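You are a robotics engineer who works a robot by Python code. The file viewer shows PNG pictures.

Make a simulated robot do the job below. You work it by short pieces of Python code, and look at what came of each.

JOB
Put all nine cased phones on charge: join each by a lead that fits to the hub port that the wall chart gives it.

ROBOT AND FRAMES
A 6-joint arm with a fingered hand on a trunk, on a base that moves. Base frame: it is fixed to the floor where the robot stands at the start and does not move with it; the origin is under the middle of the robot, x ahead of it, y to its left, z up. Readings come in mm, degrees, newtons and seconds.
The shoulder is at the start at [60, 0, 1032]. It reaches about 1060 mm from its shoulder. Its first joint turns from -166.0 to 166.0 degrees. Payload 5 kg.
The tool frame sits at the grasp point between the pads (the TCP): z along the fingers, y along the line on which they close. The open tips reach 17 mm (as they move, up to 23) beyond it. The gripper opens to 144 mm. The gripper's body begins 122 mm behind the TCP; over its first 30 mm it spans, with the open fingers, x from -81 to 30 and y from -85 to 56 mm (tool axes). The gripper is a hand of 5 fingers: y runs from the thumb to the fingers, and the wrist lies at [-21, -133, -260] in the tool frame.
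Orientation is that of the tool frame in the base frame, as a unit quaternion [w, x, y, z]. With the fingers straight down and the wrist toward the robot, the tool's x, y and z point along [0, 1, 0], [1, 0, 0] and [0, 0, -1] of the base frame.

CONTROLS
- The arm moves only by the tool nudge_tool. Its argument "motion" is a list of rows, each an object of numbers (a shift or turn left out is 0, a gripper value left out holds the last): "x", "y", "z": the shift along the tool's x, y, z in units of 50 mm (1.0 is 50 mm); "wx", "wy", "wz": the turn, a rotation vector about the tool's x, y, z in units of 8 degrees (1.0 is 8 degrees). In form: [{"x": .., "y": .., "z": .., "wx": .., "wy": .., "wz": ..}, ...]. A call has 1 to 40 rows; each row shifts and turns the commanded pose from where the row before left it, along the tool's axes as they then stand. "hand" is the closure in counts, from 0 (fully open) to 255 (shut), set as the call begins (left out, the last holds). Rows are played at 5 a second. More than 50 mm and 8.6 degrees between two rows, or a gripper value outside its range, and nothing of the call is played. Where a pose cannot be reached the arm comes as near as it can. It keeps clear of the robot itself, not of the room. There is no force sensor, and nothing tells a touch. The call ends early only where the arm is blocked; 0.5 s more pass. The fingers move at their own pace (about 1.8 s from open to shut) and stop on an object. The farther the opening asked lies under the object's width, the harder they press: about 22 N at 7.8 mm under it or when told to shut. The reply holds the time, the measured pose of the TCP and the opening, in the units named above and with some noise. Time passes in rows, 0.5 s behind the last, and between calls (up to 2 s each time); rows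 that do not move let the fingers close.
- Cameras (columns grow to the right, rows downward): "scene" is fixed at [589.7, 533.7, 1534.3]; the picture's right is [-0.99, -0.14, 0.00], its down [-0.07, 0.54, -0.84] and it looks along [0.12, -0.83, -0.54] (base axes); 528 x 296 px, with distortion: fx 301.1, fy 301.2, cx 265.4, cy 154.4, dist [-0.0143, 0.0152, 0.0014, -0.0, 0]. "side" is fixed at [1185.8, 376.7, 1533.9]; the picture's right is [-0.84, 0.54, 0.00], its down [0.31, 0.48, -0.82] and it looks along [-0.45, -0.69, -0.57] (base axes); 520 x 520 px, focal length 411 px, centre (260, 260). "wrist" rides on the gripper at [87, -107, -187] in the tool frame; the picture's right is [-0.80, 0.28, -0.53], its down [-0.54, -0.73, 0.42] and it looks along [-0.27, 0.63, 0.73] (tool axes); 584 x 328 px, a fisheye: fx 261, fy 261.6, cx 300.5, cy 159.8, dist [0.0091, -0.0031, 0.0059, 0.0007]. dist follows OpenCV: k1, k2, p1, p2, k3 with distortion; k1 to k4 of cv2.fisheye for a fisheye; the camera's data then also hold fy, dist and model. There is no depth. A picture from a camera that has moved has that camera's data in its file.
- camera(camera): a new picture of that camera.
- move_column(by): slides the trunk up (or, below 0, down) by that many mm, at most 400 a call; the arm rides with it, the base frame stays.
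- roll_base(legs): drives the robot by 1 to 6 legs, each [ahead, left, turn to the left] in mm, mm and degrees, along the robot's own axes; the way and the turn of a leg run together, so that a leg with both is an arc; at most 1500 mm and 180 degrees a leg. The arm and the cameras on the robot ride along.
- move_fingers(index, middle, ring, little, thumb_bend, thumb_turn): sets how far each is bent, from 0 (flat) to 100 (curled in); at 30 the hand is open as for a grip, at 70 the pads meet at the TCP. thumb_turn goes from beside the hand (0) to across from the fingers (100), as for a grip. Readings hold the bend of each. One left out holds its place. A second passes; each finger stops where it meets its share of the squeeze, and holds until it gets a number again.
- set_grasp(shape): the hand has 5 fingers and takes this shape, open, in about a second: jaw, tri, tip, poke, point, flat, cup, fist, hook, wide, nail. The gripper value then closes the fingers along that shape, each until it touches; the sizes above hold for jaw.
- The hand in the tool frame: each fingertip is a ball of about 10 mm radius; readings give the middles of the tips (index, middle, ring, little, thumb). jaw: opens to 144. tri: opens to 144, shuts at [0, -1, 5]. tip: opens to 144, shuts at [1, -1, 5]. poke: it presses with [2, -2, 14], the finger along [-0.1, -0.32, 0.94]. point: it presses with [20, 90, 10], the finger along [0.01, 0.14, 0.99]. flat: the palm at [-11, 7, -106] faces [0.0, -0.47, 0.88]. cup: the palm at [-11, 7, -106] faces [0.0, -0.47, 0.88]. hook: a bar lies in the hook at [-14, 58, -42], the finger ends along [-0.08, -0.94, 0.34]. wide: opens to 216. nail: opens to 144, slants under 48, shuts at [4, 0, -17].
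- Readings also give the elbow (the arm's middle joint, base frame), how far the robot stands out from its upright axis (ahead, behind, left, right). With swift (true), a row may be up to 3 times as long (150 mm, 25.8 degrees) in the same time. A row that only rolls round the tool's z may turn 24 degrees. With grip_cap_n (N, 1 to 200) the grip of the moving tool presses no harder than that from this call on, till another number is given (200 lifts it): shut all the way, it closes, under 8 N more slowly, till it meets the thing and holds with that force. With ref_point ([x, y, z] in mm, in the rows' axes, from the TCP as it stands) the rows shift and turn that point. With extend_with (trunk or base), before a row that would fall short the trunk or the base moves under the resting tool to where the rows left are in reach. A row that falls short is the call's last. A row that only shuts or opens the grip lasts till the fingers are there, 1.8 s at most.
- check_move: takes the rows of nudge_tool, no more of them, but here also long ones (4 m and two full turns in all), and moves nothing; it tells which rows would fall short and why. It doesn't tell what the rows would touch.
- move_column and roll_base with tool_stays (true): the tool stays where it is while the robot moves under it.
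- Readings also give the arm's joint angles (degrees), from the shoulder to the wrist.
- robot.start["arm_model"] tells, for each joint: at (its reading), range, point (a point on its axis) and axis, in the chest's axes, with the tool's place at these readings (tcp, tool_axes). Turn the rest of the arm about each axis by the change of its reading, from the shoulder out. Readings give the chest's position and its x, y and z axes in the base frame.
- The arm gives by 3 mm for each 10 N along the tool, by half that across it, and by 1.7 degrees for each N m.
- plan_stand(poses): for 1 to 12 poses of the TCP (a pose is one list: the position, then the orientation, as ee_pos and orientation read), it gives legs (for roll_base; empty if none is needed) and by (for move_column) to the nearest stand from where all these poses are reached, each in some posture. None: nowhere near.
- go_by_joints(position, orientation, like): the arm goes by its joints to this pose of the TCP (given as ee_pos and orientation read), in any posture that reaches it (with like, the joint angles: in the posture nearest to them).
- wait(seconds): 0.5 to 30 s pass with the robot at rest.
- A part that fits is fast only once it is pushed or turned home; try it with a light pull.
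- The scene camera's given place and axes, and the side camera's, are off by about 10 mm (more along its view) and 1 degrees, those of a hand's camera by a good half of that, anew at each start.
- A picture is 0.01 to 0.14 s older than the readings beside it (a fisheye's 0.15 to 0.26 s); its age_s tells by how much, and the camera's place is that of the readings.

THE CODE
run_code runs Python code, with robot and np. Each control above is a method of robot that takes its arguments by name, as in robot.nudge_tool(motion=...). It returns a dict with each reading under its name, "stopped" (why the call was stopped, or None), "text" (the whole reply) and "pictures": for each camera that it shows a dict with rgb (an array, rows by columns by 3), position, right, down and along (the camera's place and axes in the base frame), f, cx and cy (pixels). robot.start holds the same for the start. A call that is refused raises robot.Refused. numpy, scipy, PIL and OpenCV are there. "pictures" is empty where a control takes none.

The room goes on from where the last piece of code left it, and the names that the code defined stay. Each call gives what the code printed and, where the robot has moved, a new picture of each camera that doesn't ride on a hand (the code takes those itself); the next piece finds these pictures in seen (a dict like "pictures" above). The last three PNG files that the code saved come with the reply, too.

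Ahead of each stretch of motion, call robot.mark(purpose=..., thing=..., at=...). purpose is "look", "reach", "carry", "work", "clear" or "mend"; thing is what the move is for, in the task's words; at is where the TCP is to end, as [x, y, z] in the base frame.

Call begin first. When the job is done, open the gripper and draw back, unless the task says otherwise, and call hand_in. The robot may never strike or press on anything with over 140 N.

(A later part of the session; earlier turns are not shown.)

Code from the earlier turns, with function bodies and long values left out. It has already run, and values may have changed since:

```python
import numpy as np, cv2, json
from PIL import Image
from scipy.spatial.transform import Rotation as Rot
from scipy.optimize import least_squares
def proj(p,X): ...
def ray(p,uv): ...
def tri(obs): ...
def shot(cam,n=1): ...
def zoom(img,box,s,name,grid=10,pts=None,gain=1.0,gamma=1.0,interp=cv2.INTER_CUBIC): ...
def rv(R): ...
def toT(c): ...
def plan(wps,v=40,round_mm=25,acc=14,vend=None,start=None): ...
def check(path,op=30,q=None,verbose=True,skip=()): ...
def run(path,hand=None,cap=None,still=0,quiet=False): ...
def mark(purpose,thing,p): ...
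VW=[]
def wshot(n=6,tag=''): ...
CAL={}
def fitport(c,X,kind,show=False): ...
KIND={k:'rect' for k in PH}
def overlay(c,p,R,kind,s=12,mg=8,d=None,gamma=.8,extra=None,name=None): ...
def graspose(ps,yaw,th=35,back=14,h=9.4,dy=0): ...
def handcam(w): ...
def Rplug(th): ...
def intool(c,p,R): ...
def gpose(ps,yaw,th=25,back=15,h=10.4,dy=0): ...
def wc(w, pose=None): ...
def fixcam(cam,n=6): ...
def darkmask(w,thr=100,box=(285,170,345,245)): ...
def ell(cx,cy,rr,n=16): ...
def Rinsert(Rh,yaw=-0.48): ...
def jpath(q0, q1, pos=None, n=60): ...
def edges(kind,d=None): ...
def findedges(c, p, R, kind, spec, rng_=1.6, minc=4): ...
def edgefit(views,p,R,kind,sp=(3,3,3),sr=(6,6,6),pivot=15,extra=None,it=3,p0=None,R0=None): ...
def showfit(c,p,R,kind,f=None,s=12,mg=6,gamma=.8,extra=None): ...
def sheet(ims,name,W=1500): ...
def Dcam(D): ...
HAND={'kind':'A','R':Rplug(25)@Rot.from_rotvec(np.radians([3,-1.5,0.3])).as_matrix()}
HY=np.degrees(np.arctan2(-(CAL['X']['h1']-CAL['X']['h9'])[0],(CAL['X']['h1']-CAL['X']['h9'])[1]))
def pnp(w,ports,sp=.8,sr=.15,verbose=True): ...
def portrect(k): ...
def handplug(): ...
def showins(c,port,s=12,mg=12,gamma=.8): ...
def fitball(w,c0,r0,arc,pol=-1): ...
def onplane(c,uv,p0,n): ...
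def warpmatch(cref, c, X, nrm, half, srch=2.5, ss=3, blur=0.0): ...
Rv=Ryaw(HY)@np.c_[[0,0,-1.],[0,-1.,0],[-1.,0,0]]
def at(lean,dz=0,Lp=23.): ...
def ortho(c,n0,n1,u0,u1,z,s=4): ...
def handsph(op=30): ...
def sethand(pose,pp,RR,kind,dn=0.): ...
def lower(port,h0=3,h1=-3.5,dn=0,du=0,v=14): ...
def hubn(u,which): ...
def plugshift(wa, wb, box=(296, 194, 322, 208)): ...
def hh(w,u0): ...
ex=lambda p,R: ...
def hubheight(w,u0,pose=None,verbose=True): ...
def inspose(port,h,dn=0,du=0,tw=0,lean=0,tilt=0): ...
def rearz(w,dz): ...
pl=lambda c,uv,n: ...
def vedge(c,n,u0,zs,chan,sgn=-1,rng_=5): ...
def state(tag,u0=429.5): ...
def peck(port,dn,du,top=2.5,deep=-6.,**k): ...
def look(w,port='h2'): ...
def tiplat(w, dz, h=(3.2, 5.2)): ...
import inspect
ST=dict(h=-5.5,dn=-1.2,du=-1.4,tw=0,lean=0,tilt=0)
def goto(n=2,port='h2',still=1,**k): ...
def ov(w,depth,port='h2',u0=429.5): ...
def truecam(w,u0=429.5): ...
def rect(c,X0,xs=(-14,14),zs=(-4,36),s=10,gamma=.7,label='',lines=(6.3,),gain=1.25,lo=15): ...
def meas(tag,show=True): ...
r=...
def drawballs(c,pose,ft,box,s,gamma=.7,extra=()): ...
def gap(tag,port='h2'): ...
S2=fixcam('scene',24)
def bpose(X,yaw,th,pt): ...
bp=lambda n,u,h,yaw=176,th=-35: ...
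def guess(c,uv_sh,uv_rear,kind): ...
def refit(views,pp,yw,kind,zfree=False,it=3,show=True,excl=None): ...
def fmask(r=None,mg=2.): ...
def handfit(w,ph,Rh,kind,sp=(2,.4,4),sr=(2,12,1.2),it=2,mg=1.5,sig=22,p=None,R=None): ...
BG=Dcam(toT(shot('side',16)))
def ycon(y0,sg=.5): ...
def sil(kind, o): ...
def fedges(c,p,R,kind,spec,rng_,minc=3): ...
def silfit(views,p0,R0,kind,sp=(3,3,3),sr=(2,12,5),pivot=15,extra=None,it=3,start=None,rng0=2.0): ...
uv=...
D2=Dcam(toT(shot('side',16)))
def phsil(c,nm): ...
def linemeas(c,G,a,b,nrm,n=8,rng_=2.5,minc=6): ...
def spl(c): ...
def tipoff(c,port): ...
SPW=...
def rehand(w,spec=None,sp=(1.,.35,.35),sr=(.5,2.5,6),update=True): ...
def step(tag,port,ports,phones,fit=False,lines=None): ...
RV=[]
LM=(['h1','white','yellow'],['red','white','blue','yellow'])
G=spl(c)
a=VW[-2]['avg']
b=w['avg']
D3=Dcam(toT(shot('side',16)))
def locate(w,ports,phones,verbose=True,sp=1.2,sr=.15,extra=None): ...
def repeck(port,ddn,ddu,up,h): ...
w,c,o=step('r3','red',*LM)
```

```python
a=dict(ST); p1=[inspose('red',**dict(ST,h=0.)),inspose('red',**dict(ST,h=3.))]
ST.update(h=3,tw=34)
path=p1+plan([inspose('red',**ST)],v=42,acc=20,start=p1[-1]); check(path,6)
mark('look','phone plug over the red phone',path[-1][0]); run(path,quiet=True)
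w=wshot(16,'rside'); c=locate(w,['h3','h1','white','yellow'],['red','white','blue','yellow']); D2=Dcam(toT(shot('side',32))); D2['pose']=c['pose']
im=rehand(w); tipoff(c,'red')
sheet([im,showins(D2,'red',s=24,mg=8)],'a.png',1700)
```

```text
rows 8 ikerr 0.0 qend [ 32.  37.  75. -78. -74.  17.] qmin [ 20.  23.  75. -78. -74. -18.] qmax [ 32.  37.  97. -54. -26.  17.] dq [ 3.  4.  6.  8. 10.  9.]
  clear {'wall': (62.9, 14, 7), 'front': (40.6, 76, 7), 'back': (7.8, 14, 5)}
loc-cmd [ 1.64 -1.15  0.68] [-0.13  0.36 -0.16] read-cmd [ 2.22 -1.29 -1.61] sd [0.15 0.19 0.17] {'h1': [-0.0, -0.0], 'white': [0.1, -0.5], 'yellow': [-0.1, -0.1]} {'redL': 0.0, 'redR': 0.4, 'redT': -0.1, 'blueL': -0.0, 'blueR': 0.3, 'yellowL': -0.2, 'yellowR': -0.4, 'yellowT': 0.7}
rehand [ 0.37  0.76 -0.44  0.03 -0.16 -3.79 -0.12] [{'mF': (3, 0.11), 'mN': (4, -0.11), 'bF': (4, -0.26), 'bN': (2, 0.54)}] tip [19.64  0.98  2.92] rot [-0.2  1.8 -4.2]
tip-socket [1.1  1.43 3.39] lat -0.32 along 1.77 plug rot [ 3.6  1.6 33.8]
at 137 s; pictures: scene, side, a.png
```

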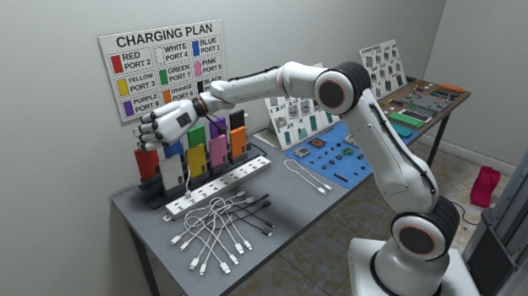

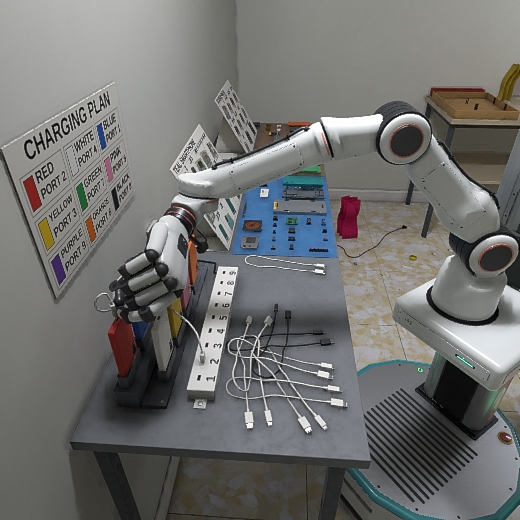

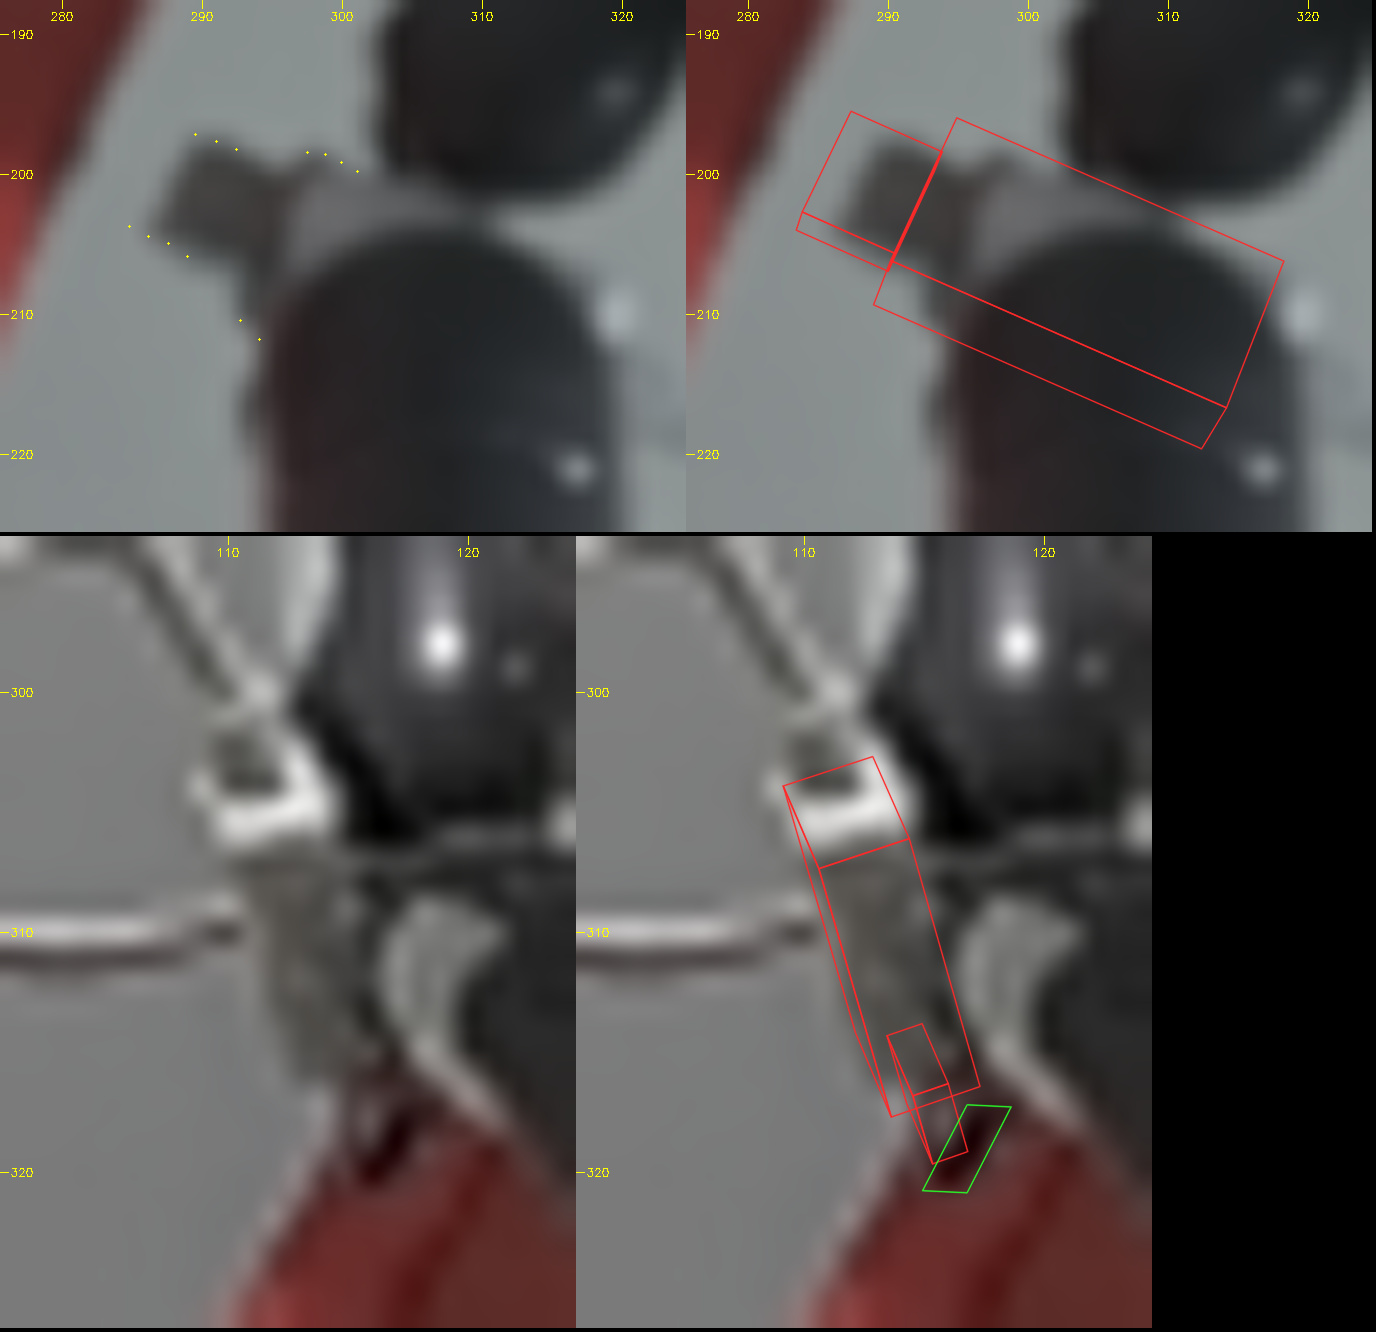

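```python
p_,R_=c['pose']; ph,Rh=handplug(); ph=ph-Rh[:,0]*2.9
spW=[('mF',.2,.85,-1),('mN',.2,.85,-1),('mE',.1,.9,-1),('bF',.82,.94,-1)]
spS=[('bB',.05,.3,-1),('bB',.55,.9,-1)]
pp,RR,info,F=silfit([(c,spW,.25),(D2,spS,.3)],p_+R_@ph,R_@Rh,'C',sp=(2,2,2),sr=(1,6,4),pivot=13)
print(info); sheet([showfit(c,pp,RR,'C',F[0],s=14,mg=7),showfit(D2,pp,RR,'C',F[1],s=24,mg=6,extra=[portrect('red')])],'a.png',1700)
print('tip',R_.T@(pp+RR[:,0]*6.5-p_),'pinch',R_.T@(pp-RR[:,0]*13-p_),np.degrees(rv(Rplug(20).T@R_.T@RR)))
f=fitport(Dcam(toT(BG)) if False else BG,CAL['X']['red'],'rect'); print(f['X']-CAL['X']['red'],f['uv']-proj(BG,CAL['X']['red'][None])[0],f['size'])
```

```text
{'v': array([ 0.53,  0.89,  0.74,  0.02,  2.88, -3.53, -0.07, -0.02]), 'sd': array([0.14, 0.45, 0.37, 0.99, 1.8 , 1.66, 0.08, 0.15]), 'res': [{'mF': (4, 0.07), 'mN': (4, -0.02), 'mE': (4, -0.01), 'bF': (3, -0.14)}, {'bB': (7, -0.11)}]}
tip [17.27  1.12  2.24] pinch [-0.27 -1.51 -5.85] [-0.15  4.72 -7.74]
[ 0.04 -0.12  0.  ] [ 0.   -0.05] [9.   2.96]
at 137 s; pictures: a.png
```

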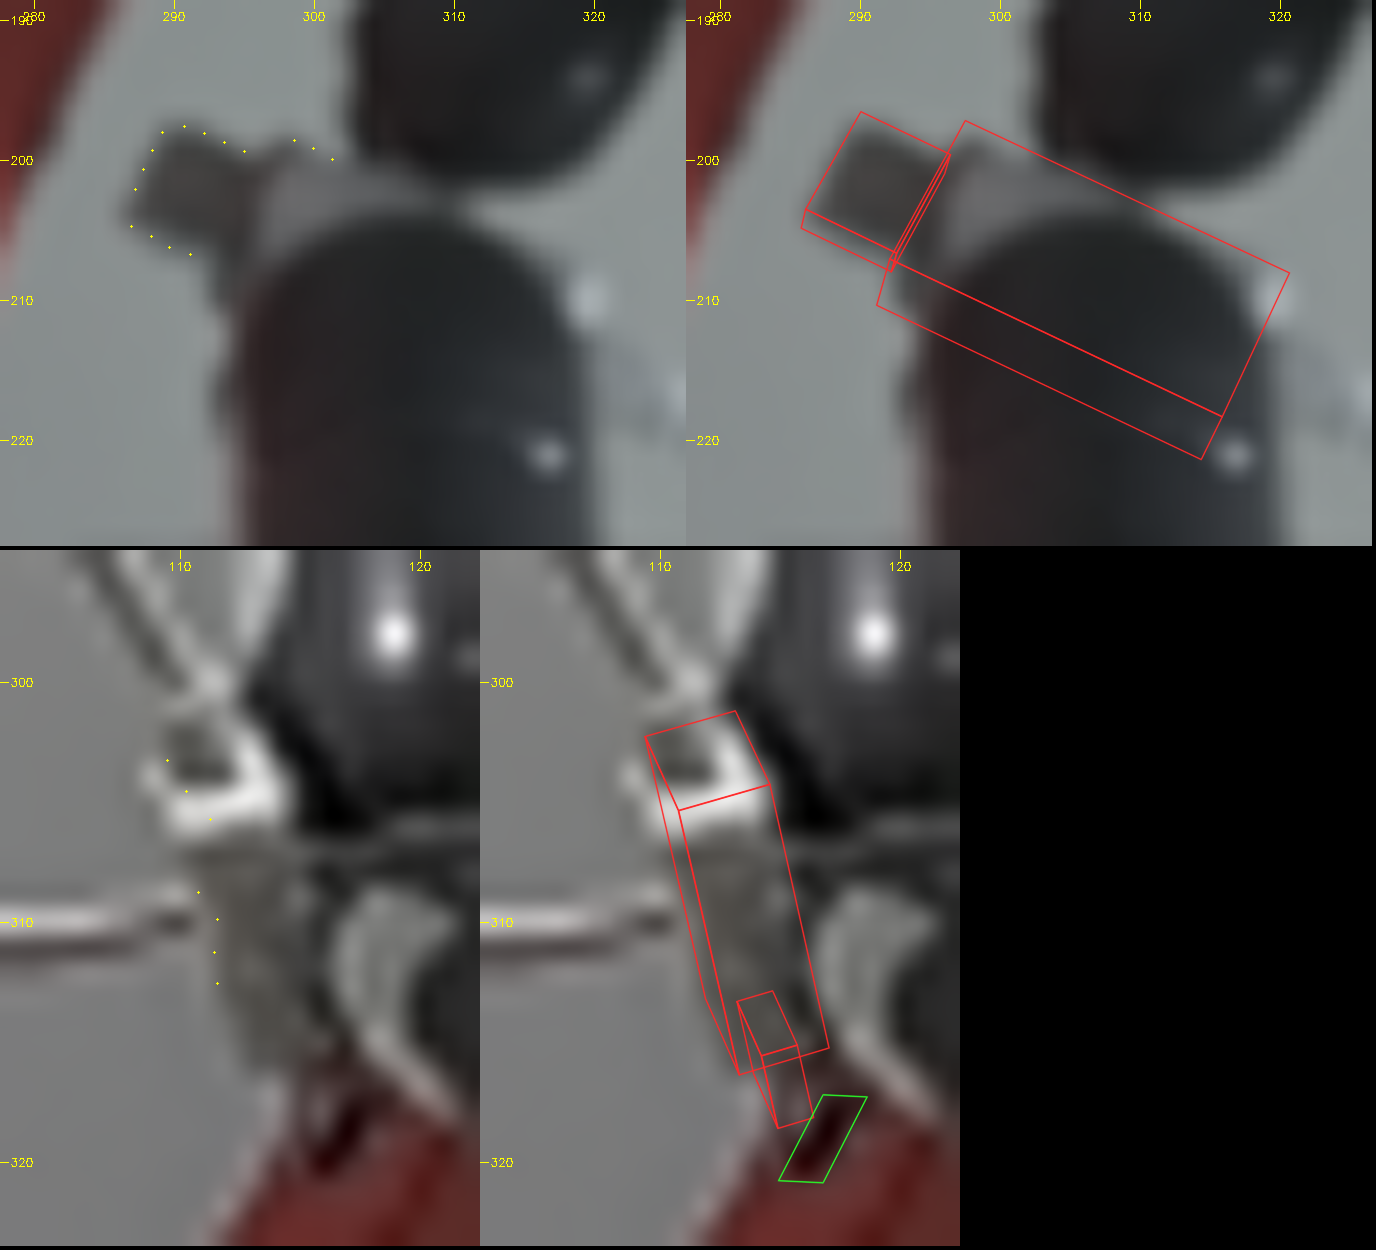

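```python
HAND['tip']=np.array([17.2,1.25,2.5]); HAND['R']=Rplug(20)@Rot.from_rotvec(np.radians([0,2.5,-6.5])).as_matrix()
ST.update(h=0.8,dn=-1.65,du=1.15,tw=0,lean=0,tilt=0)
path=plan([inspose('red',**dict(ST,h=2)),inspose('red',**ST)],v=42,acc=20,vend=8,round_mm=0)
mark('work','phone plug into the red phone',inspose('red',-8)[0]); run(path,quiet=True)
SPW['C']=[('mF',.2,.8,-1),('mN',.2,.8,-1),('bF',.82,.94,-1)]
RV=[]; w,c,o=step('r4','red',*LM,fit=True)
```

```text
r4 {'h': 0.8, 'dn': -1.6, 'du': 1.1, 'tw': 0.0, 'lean': 0.0, 'tilt': 0.0} err [ 1.56 -1.28 -0.15] w 1.9 [5.4, 11.6, -14.8] [5.4, -15.3, -16.8]
rehand [ 0.01 -0.03  0.02  0.    0.11  0.94  0.01] [{'mF': (4, -0.08), 'mN': (4, -0.04), 'bF': (3, 0.04)}] tip [17.24  0.92  2.54] rot [ 0.   2.6 -5.6]
tip-socket [-0.18 -0.47  0.67] lat -0.33 along -0.38 plug rot [-1.   0.3 -0.2]
at 138 s; pictures: scene, side, a.png
```

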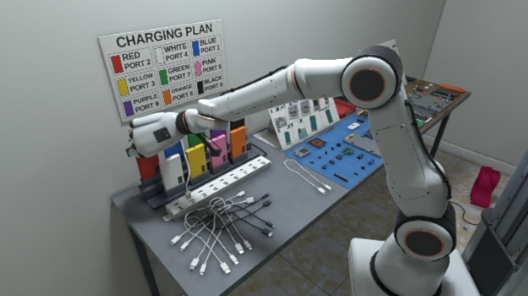

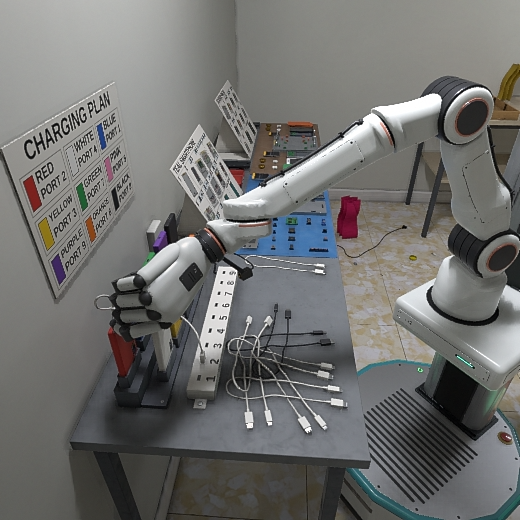

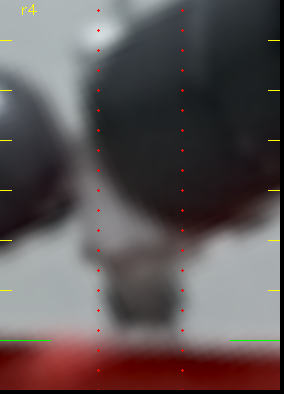

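```python
goto(4,'red',h=-5.2,dn=ST['dn']+.05,du=ST['du']+.35); w,c,o=step('r5','red',*LM)
```

```text
r5 {'h': -5.2, 'dn': -1.6, 'du': 1.5, 'tw': 0.0, 'lean': 0.0, 'tilt': 0.0} err [ 1.37 -0.39  2.9 ] w 2.4 [5.4, 11.6, -14.8] [3.2, -15.0, -16.8]
tip-socket [-0.3   1.15 -2.29] lat 1.15 along 0.29 plug rot [ 0.1  0.2 -0.2]
at 140 s; pictures: scene, side, a.png
```

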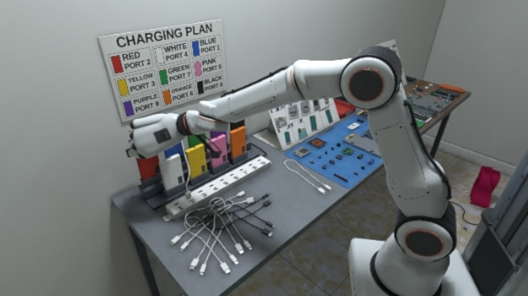

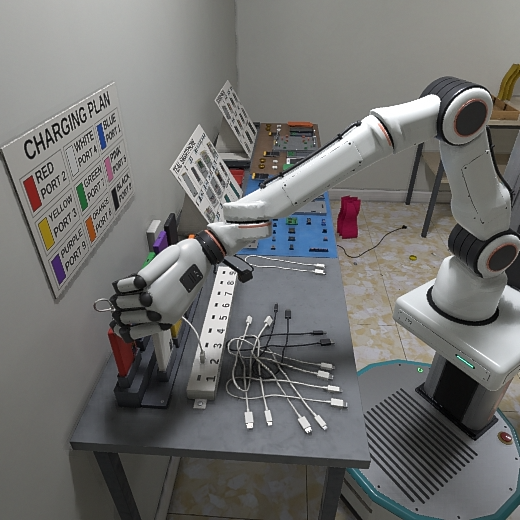

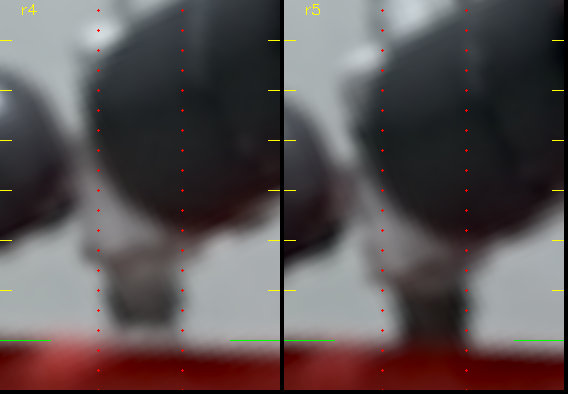

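```python
ARM={'C':19.,'A':23.,'B':22.}
def inspose(port,h,dn=0,du=0,tw=0,lean=0,tilt=0,roll=0):
    R=Rot.from_rotvec(np.radians([tilt,lean,tw])).as_matrix()@Rinsert(HAND['R'],HY); p=CAL['X'][port]+[dn,du,h]-R@HAND['tip']
    if roll:
        pin=CAL['X'][port]+[dn,du,h+ARM[HAND['kind']]]; Q=Rot.from_rotvec(np.radians([roll,0,0])).as_matrix(); p=pin+Q@(p-pin); R=Q@R
    return p,R
ST['roll']=0
goto(3,'red',roll=8,du=ST['du']-1.3,h=-6.0); w,c,o=step('r6','red',*LM)
```

```text
r6 {'h': -6.0, 'dn': -1.6, 'du': 0.2, 'tw': 0.0, 'lean': 0.0, 'tilt': 0.0, 'roll': 8.0} err [ 1.52 -0.54  3.48] w 2.1 [4.4, 12.4, -14.6] [1.8, -14.9, -16.5]
tip-socket [-0.09  2.17 -2.34] lat 1.94 along 0.97 plug rot [7.6 0.  0.2]
at 141 s; pictures: scene, side, a.png
```

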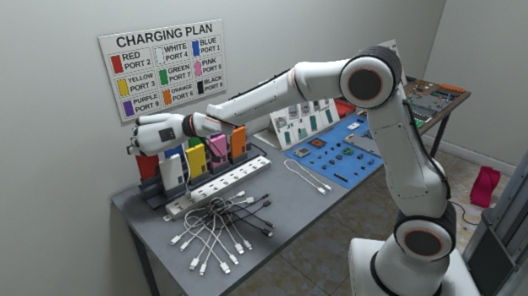

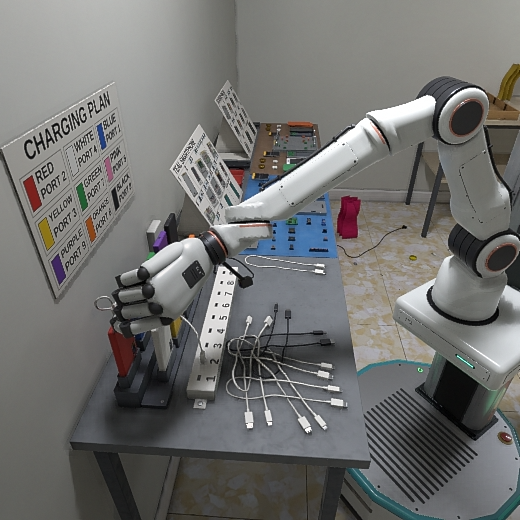

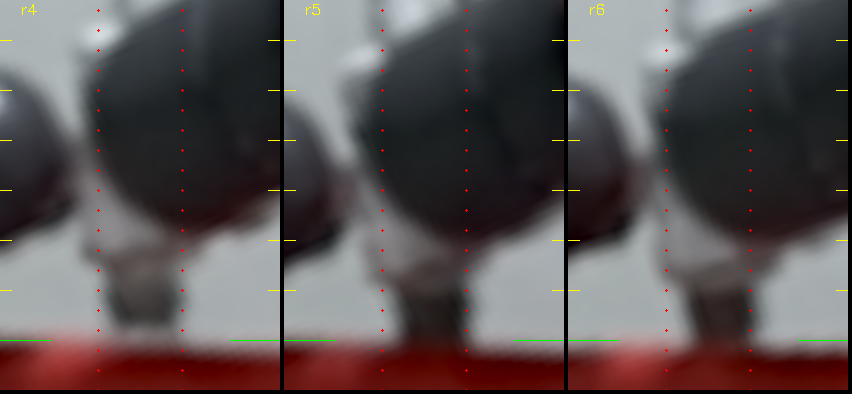

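```python
goto(3,'red',du=ST['du']+1.2,dn=ST['dn']+.3,roll=10,h=-5.0); w,c,o=step('r7','red',*LM)
def big(ws,port,lines=(4.2,),zs=(-4,14),xs=(-11,11),s=22):
    sheet([rect(locate(v,*LM,verbose=False),CAL['X'][port],xs=xs,zs=zs,s=s,lines=lines,gain=1.6,label=v['tag']) for v in ws],'b.png',1500)
big([v for v in VW if v['tag'] in('r0','r1','r2','r3','r4','r5','r6','r7')],'red')
```

```text
r7 {'h': -5.0, 'dn': -1.3, 'du': 1.4, 'tw': 0.0, 'lean': 0.0, 'tilt': 0.0, 'roll': 10.0} err [ 1.12 -1.11  1.96] w 2.6 [4.4, 12.4, -14.6] [1.9, -13.4, -18.6]
tip-socket [-0.21  3.62 -2.74] lat 3.28 along 1.53 plug rot [10.1  0.1 -0.1]
at 142 s; pictures: scene, side, a.png, b.png
```

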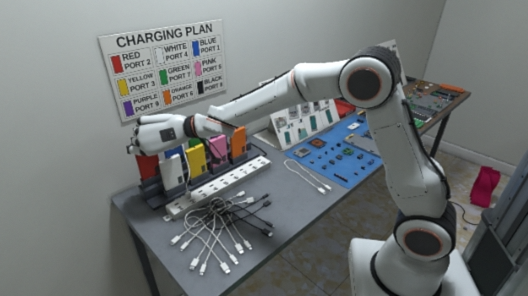

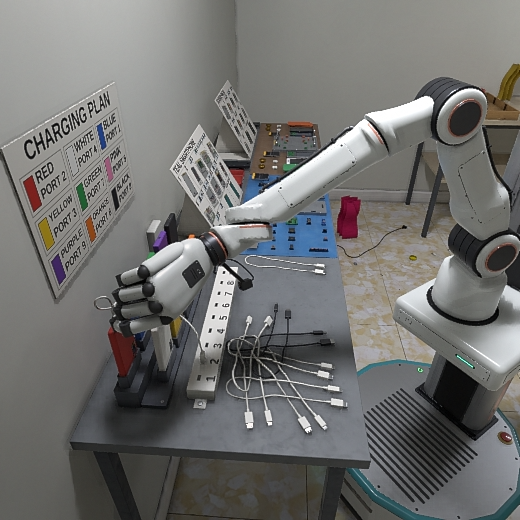

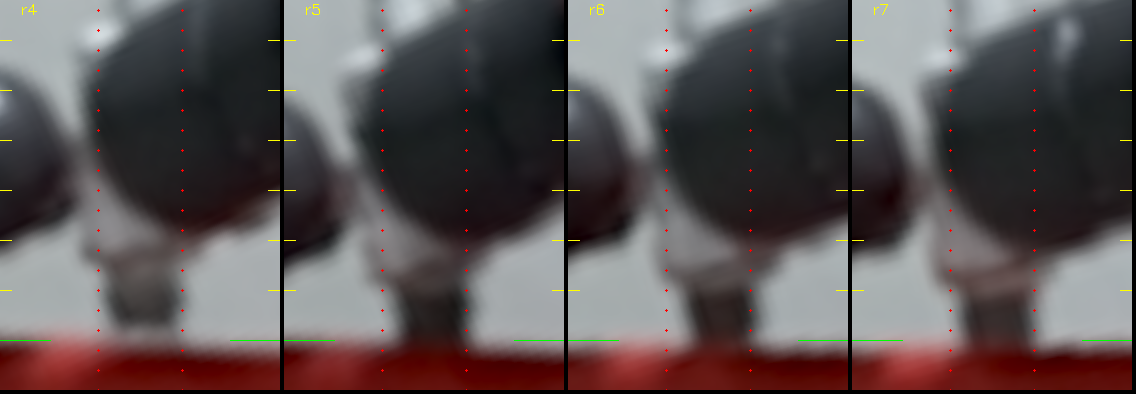

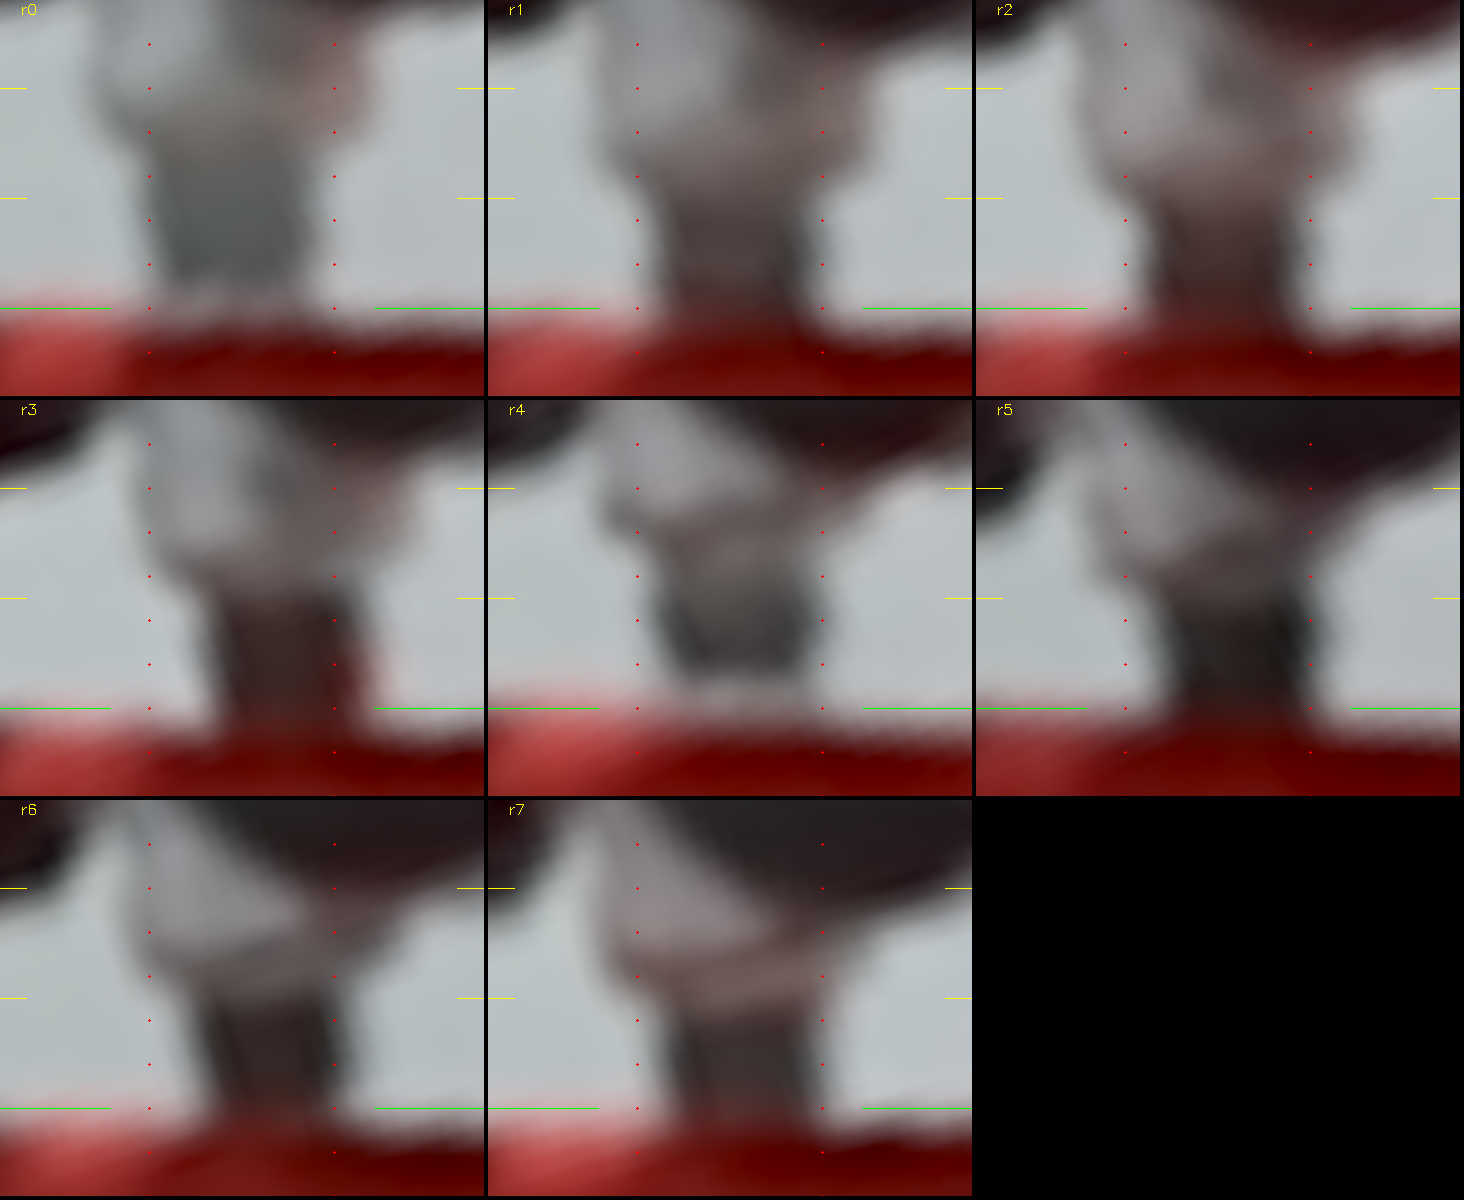

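```python
goto(1,'red',still=0,du=ST['du']+.6,roll=11); goto(3,'red',du=ST['du']-.9,roll=14,h=-8.0); w,c,o=step('r8','red',*LM)
big([v for v in VW if v['tag'] in('r2','r7','r8')],'red')
```

```text
r8 {'h': -8.0, 'dn': -1.3, 'du': 1.1, 'tw': 0.0, 'lean': 0.0, 'tilt': 0.0, 'roll': 14.0} err [ 1.12 -1.92  4.52] w 2.1 [5.0, 12.4, -13.6] [1.9, -13.4, -18.6]
tip-socket [-0.18  3.77 -2.92] lat 3.41 along 1.63 plug rot [14.   0.   0.1]
at 143 s; pictures: scene, side, a.png, b.png
```

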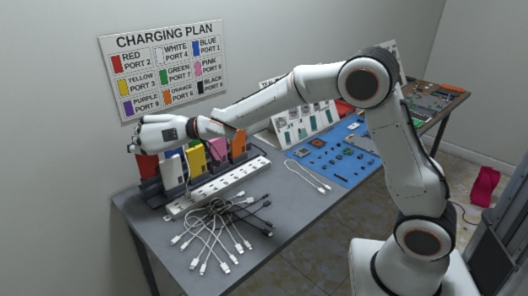

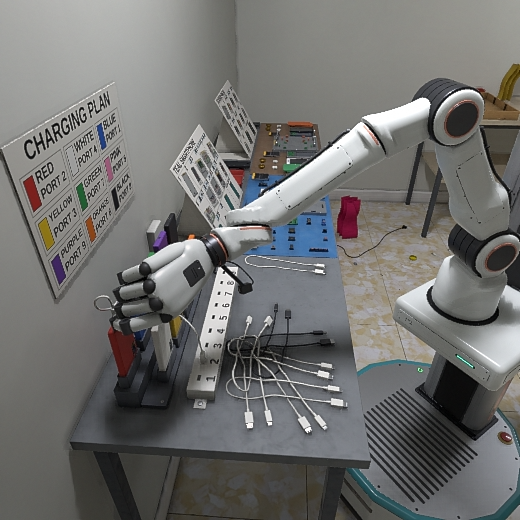

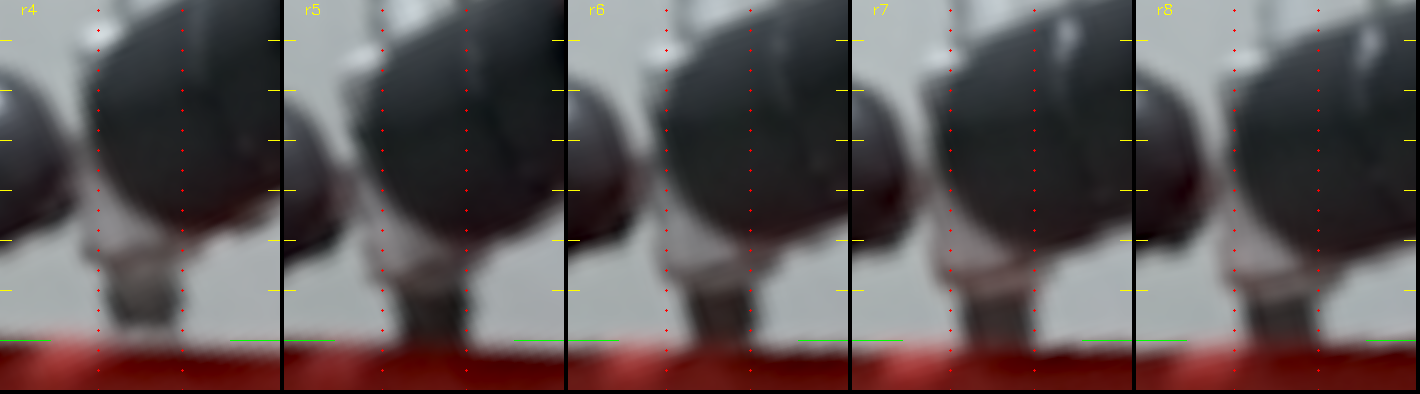

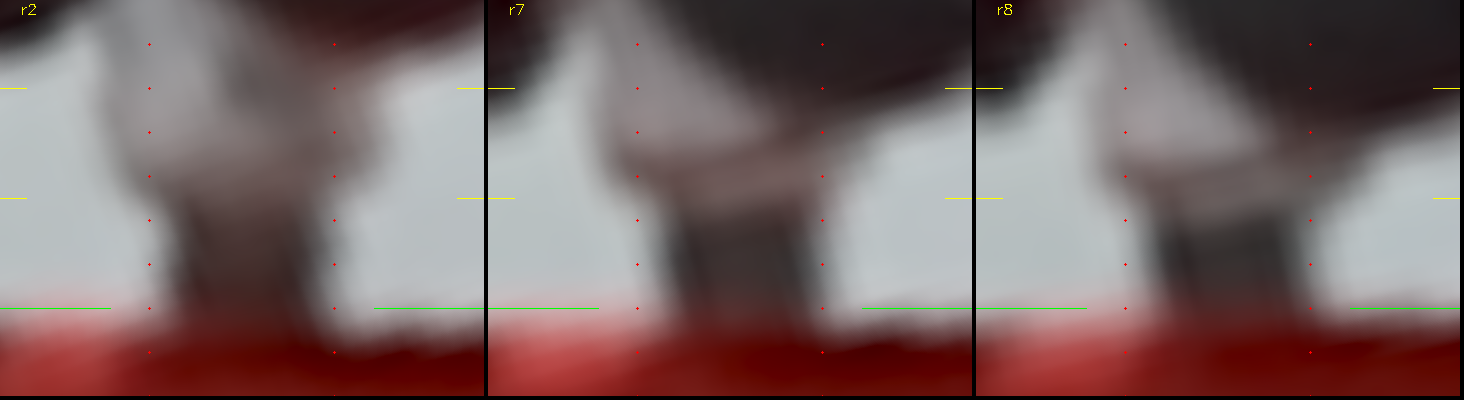

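```python
goto(2,'red',du=ST['du']+.3,dn=ST['dn']+.3,h=-10.3); w,c,o=step('r9','red',*LM)
big([v for v in VW if v['tag'] in('r7','r8','r9')],'red')
```

```text
r9 {'h': -10.3, 'dn': -1.0, 'du': 1.4, 'tw': 0.0, 'lean': 0.0, 'tilt': 0.0, 'roll': 14.0} err [ 1.6  -1.44  1.86] w 2.1 [5.1, 11.4, -14.8] [3.7, -15.1, -16.6]
tip-socket [ 0.59  4.58 -7.87] lat 3.77 along 2.67 plug rot [14.1  0.  -0.1]
at 146 s; pictures: scene, side, a.png, b.png
```

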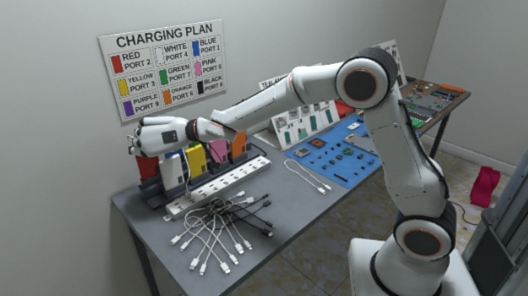

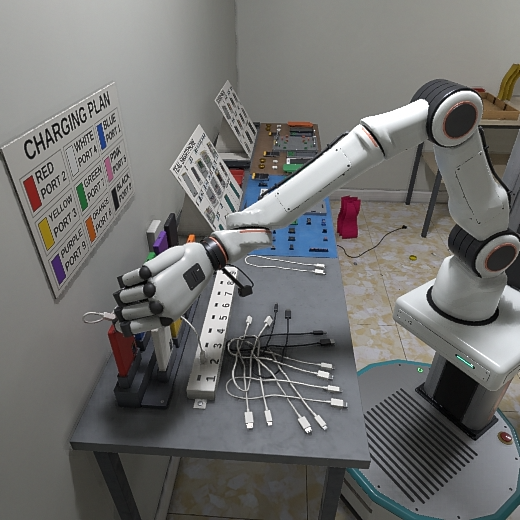

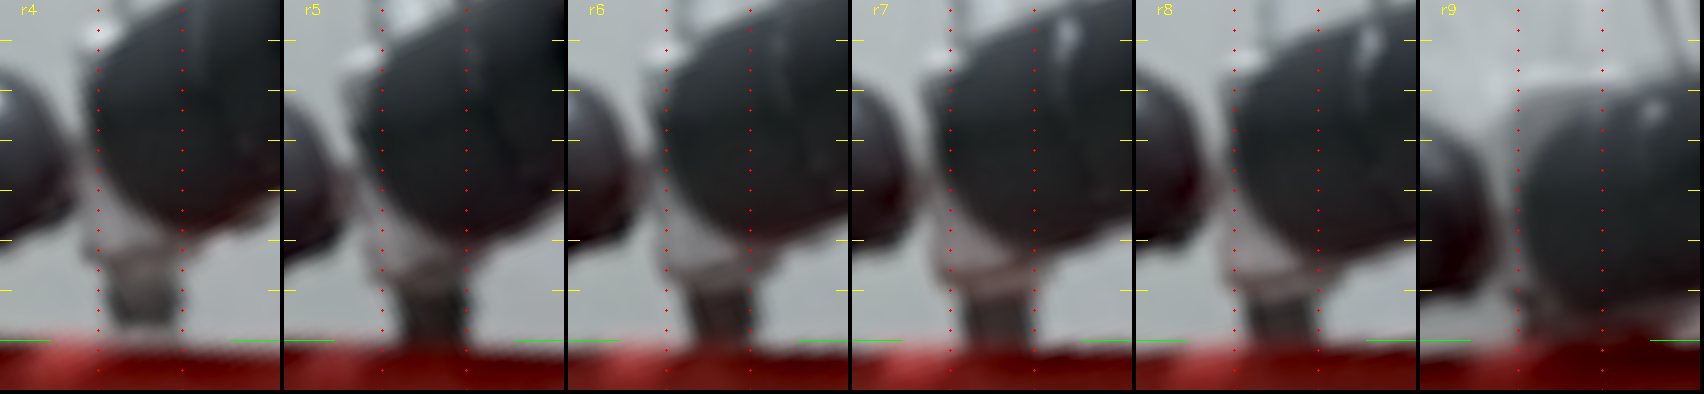

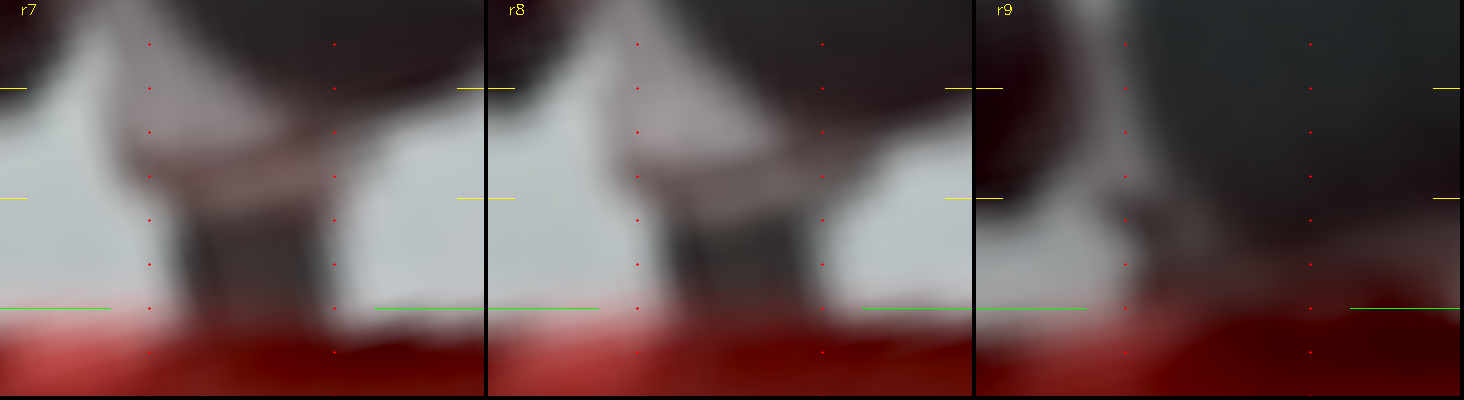

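```python
D2=Dcam(toT(shot('side',32))); w=wshot(24,'r9b'); c=locate(w,*LM)
pp=CAL['X']['red']+[0,0,3.2]
sheet([overlay(c,pp,Rv,'C',s=14,mg=14,gamma=.7),overlay(D2,pp,Rv,'C',s=12,mg=22,gamma=.8,extra=[portrect('red')])],'a.png',1700)
Image.fromarray(cv2.resize(w['rgb'],None,fx=2.4,fy=2.4,interpolation=cv2.INTER_CUBIC)).save('w2.png')
```

```text
loc-cmd [ 0.58 -0.58  0.45] [ 0.05 -0.1  -0.18] read-cmd [ 2.44 -1.25  0.39] sd [0.23 0.15 0.16] {'h1': [-0.0, 0.0], 'white': [0.2, -0.3]} {'redL': 0.0, 'redR': 0.2, 'redT': 0.2, 'whiteL': -1.0, 'whiteR': -0.5, 'whiteT': -1.0, 'blueL': 0.1, 'yellowL': -0.3}
at 146 s; pictures: a.png, w2.png
```

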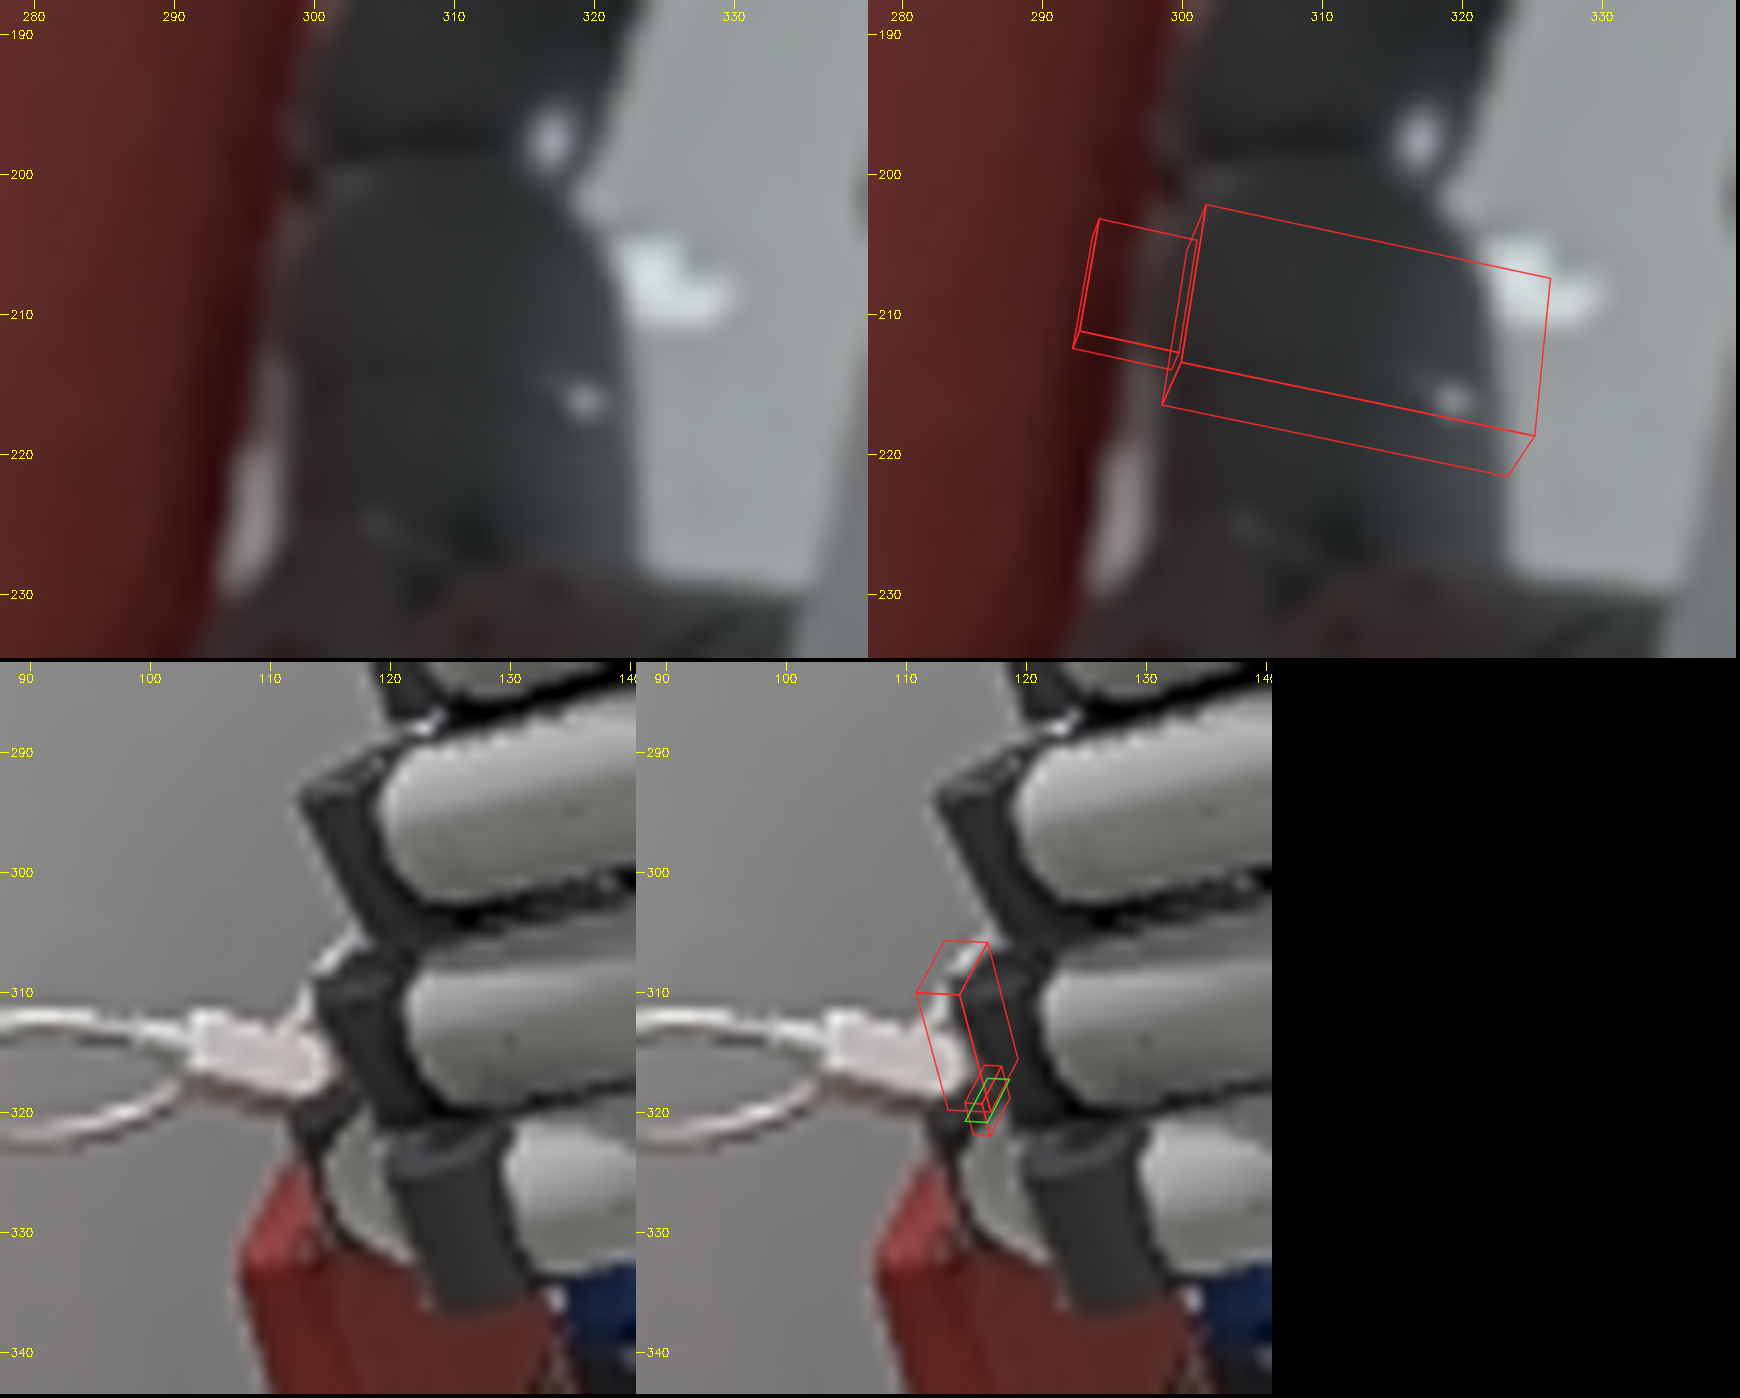

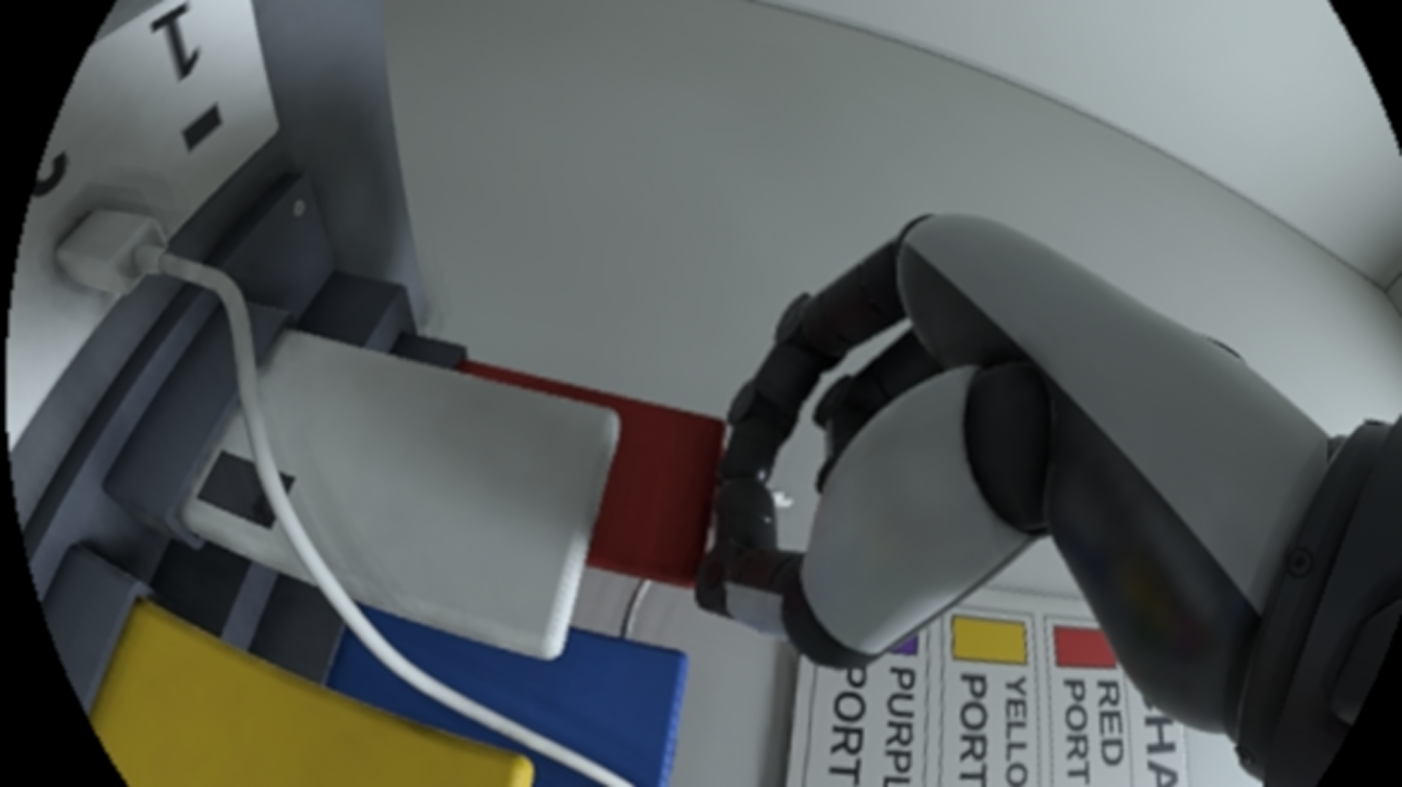

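```python
X0=CAL['X']['red']
for nm,uw,us in(('rear',(324,209.5),(103.3,314.8)),('relief',(328.5,209),(99.5,313))):
    X,e=tri([(c,np.array(uw)),(D2,np.array(us))])[:2]; print(nm,(X-X0).round(1),e)
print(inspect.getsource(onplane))
for us in((103.3,314.8),(108,316),(113.5,317)):
    d=np.ravel(ray(D2,np.array([us]))); t=(X0[1]-D2['position'][1])/d[1]; print(us,(D2['position']+t*d-X0).round(1))
r=robot.camera(camera='scene'); print(r['gripper_width'],r['fingertips'],r['bend'])
p_,R_=c['pose']; print([(p_+R_@np.array(f)-X0).round(1) for f in r['fingertips']])
S2=fixcam('scene',24); uv=proj(S2,X0[None])[0]
sheet([zoom(S2['avg'],(uv[0]-30,uv[1]-30,uv[0]+50,uv[1]+40),10,None,gamma=.8),zoom(D2['avg'],(70,270,180,350),9,None,gamma=.8)],'a.png',1900)
```

```text
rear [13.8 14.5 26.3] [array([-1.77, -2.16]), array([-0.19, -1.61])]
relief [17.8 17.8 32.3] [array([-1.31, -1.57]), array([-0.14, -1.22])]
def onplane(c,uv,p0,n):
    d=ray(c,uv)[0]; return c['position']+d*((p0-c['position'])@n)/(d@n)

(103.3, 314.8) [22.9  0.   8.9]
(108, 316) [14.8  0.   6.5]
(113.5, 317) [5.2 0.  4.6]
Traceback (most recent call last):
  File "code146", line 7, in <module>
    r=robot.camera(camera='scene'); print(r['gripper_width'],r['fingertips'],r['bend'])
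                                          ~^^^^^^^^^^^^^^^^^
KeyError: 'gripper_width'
at 146 s; pictures: none, as the robot has not moved
```

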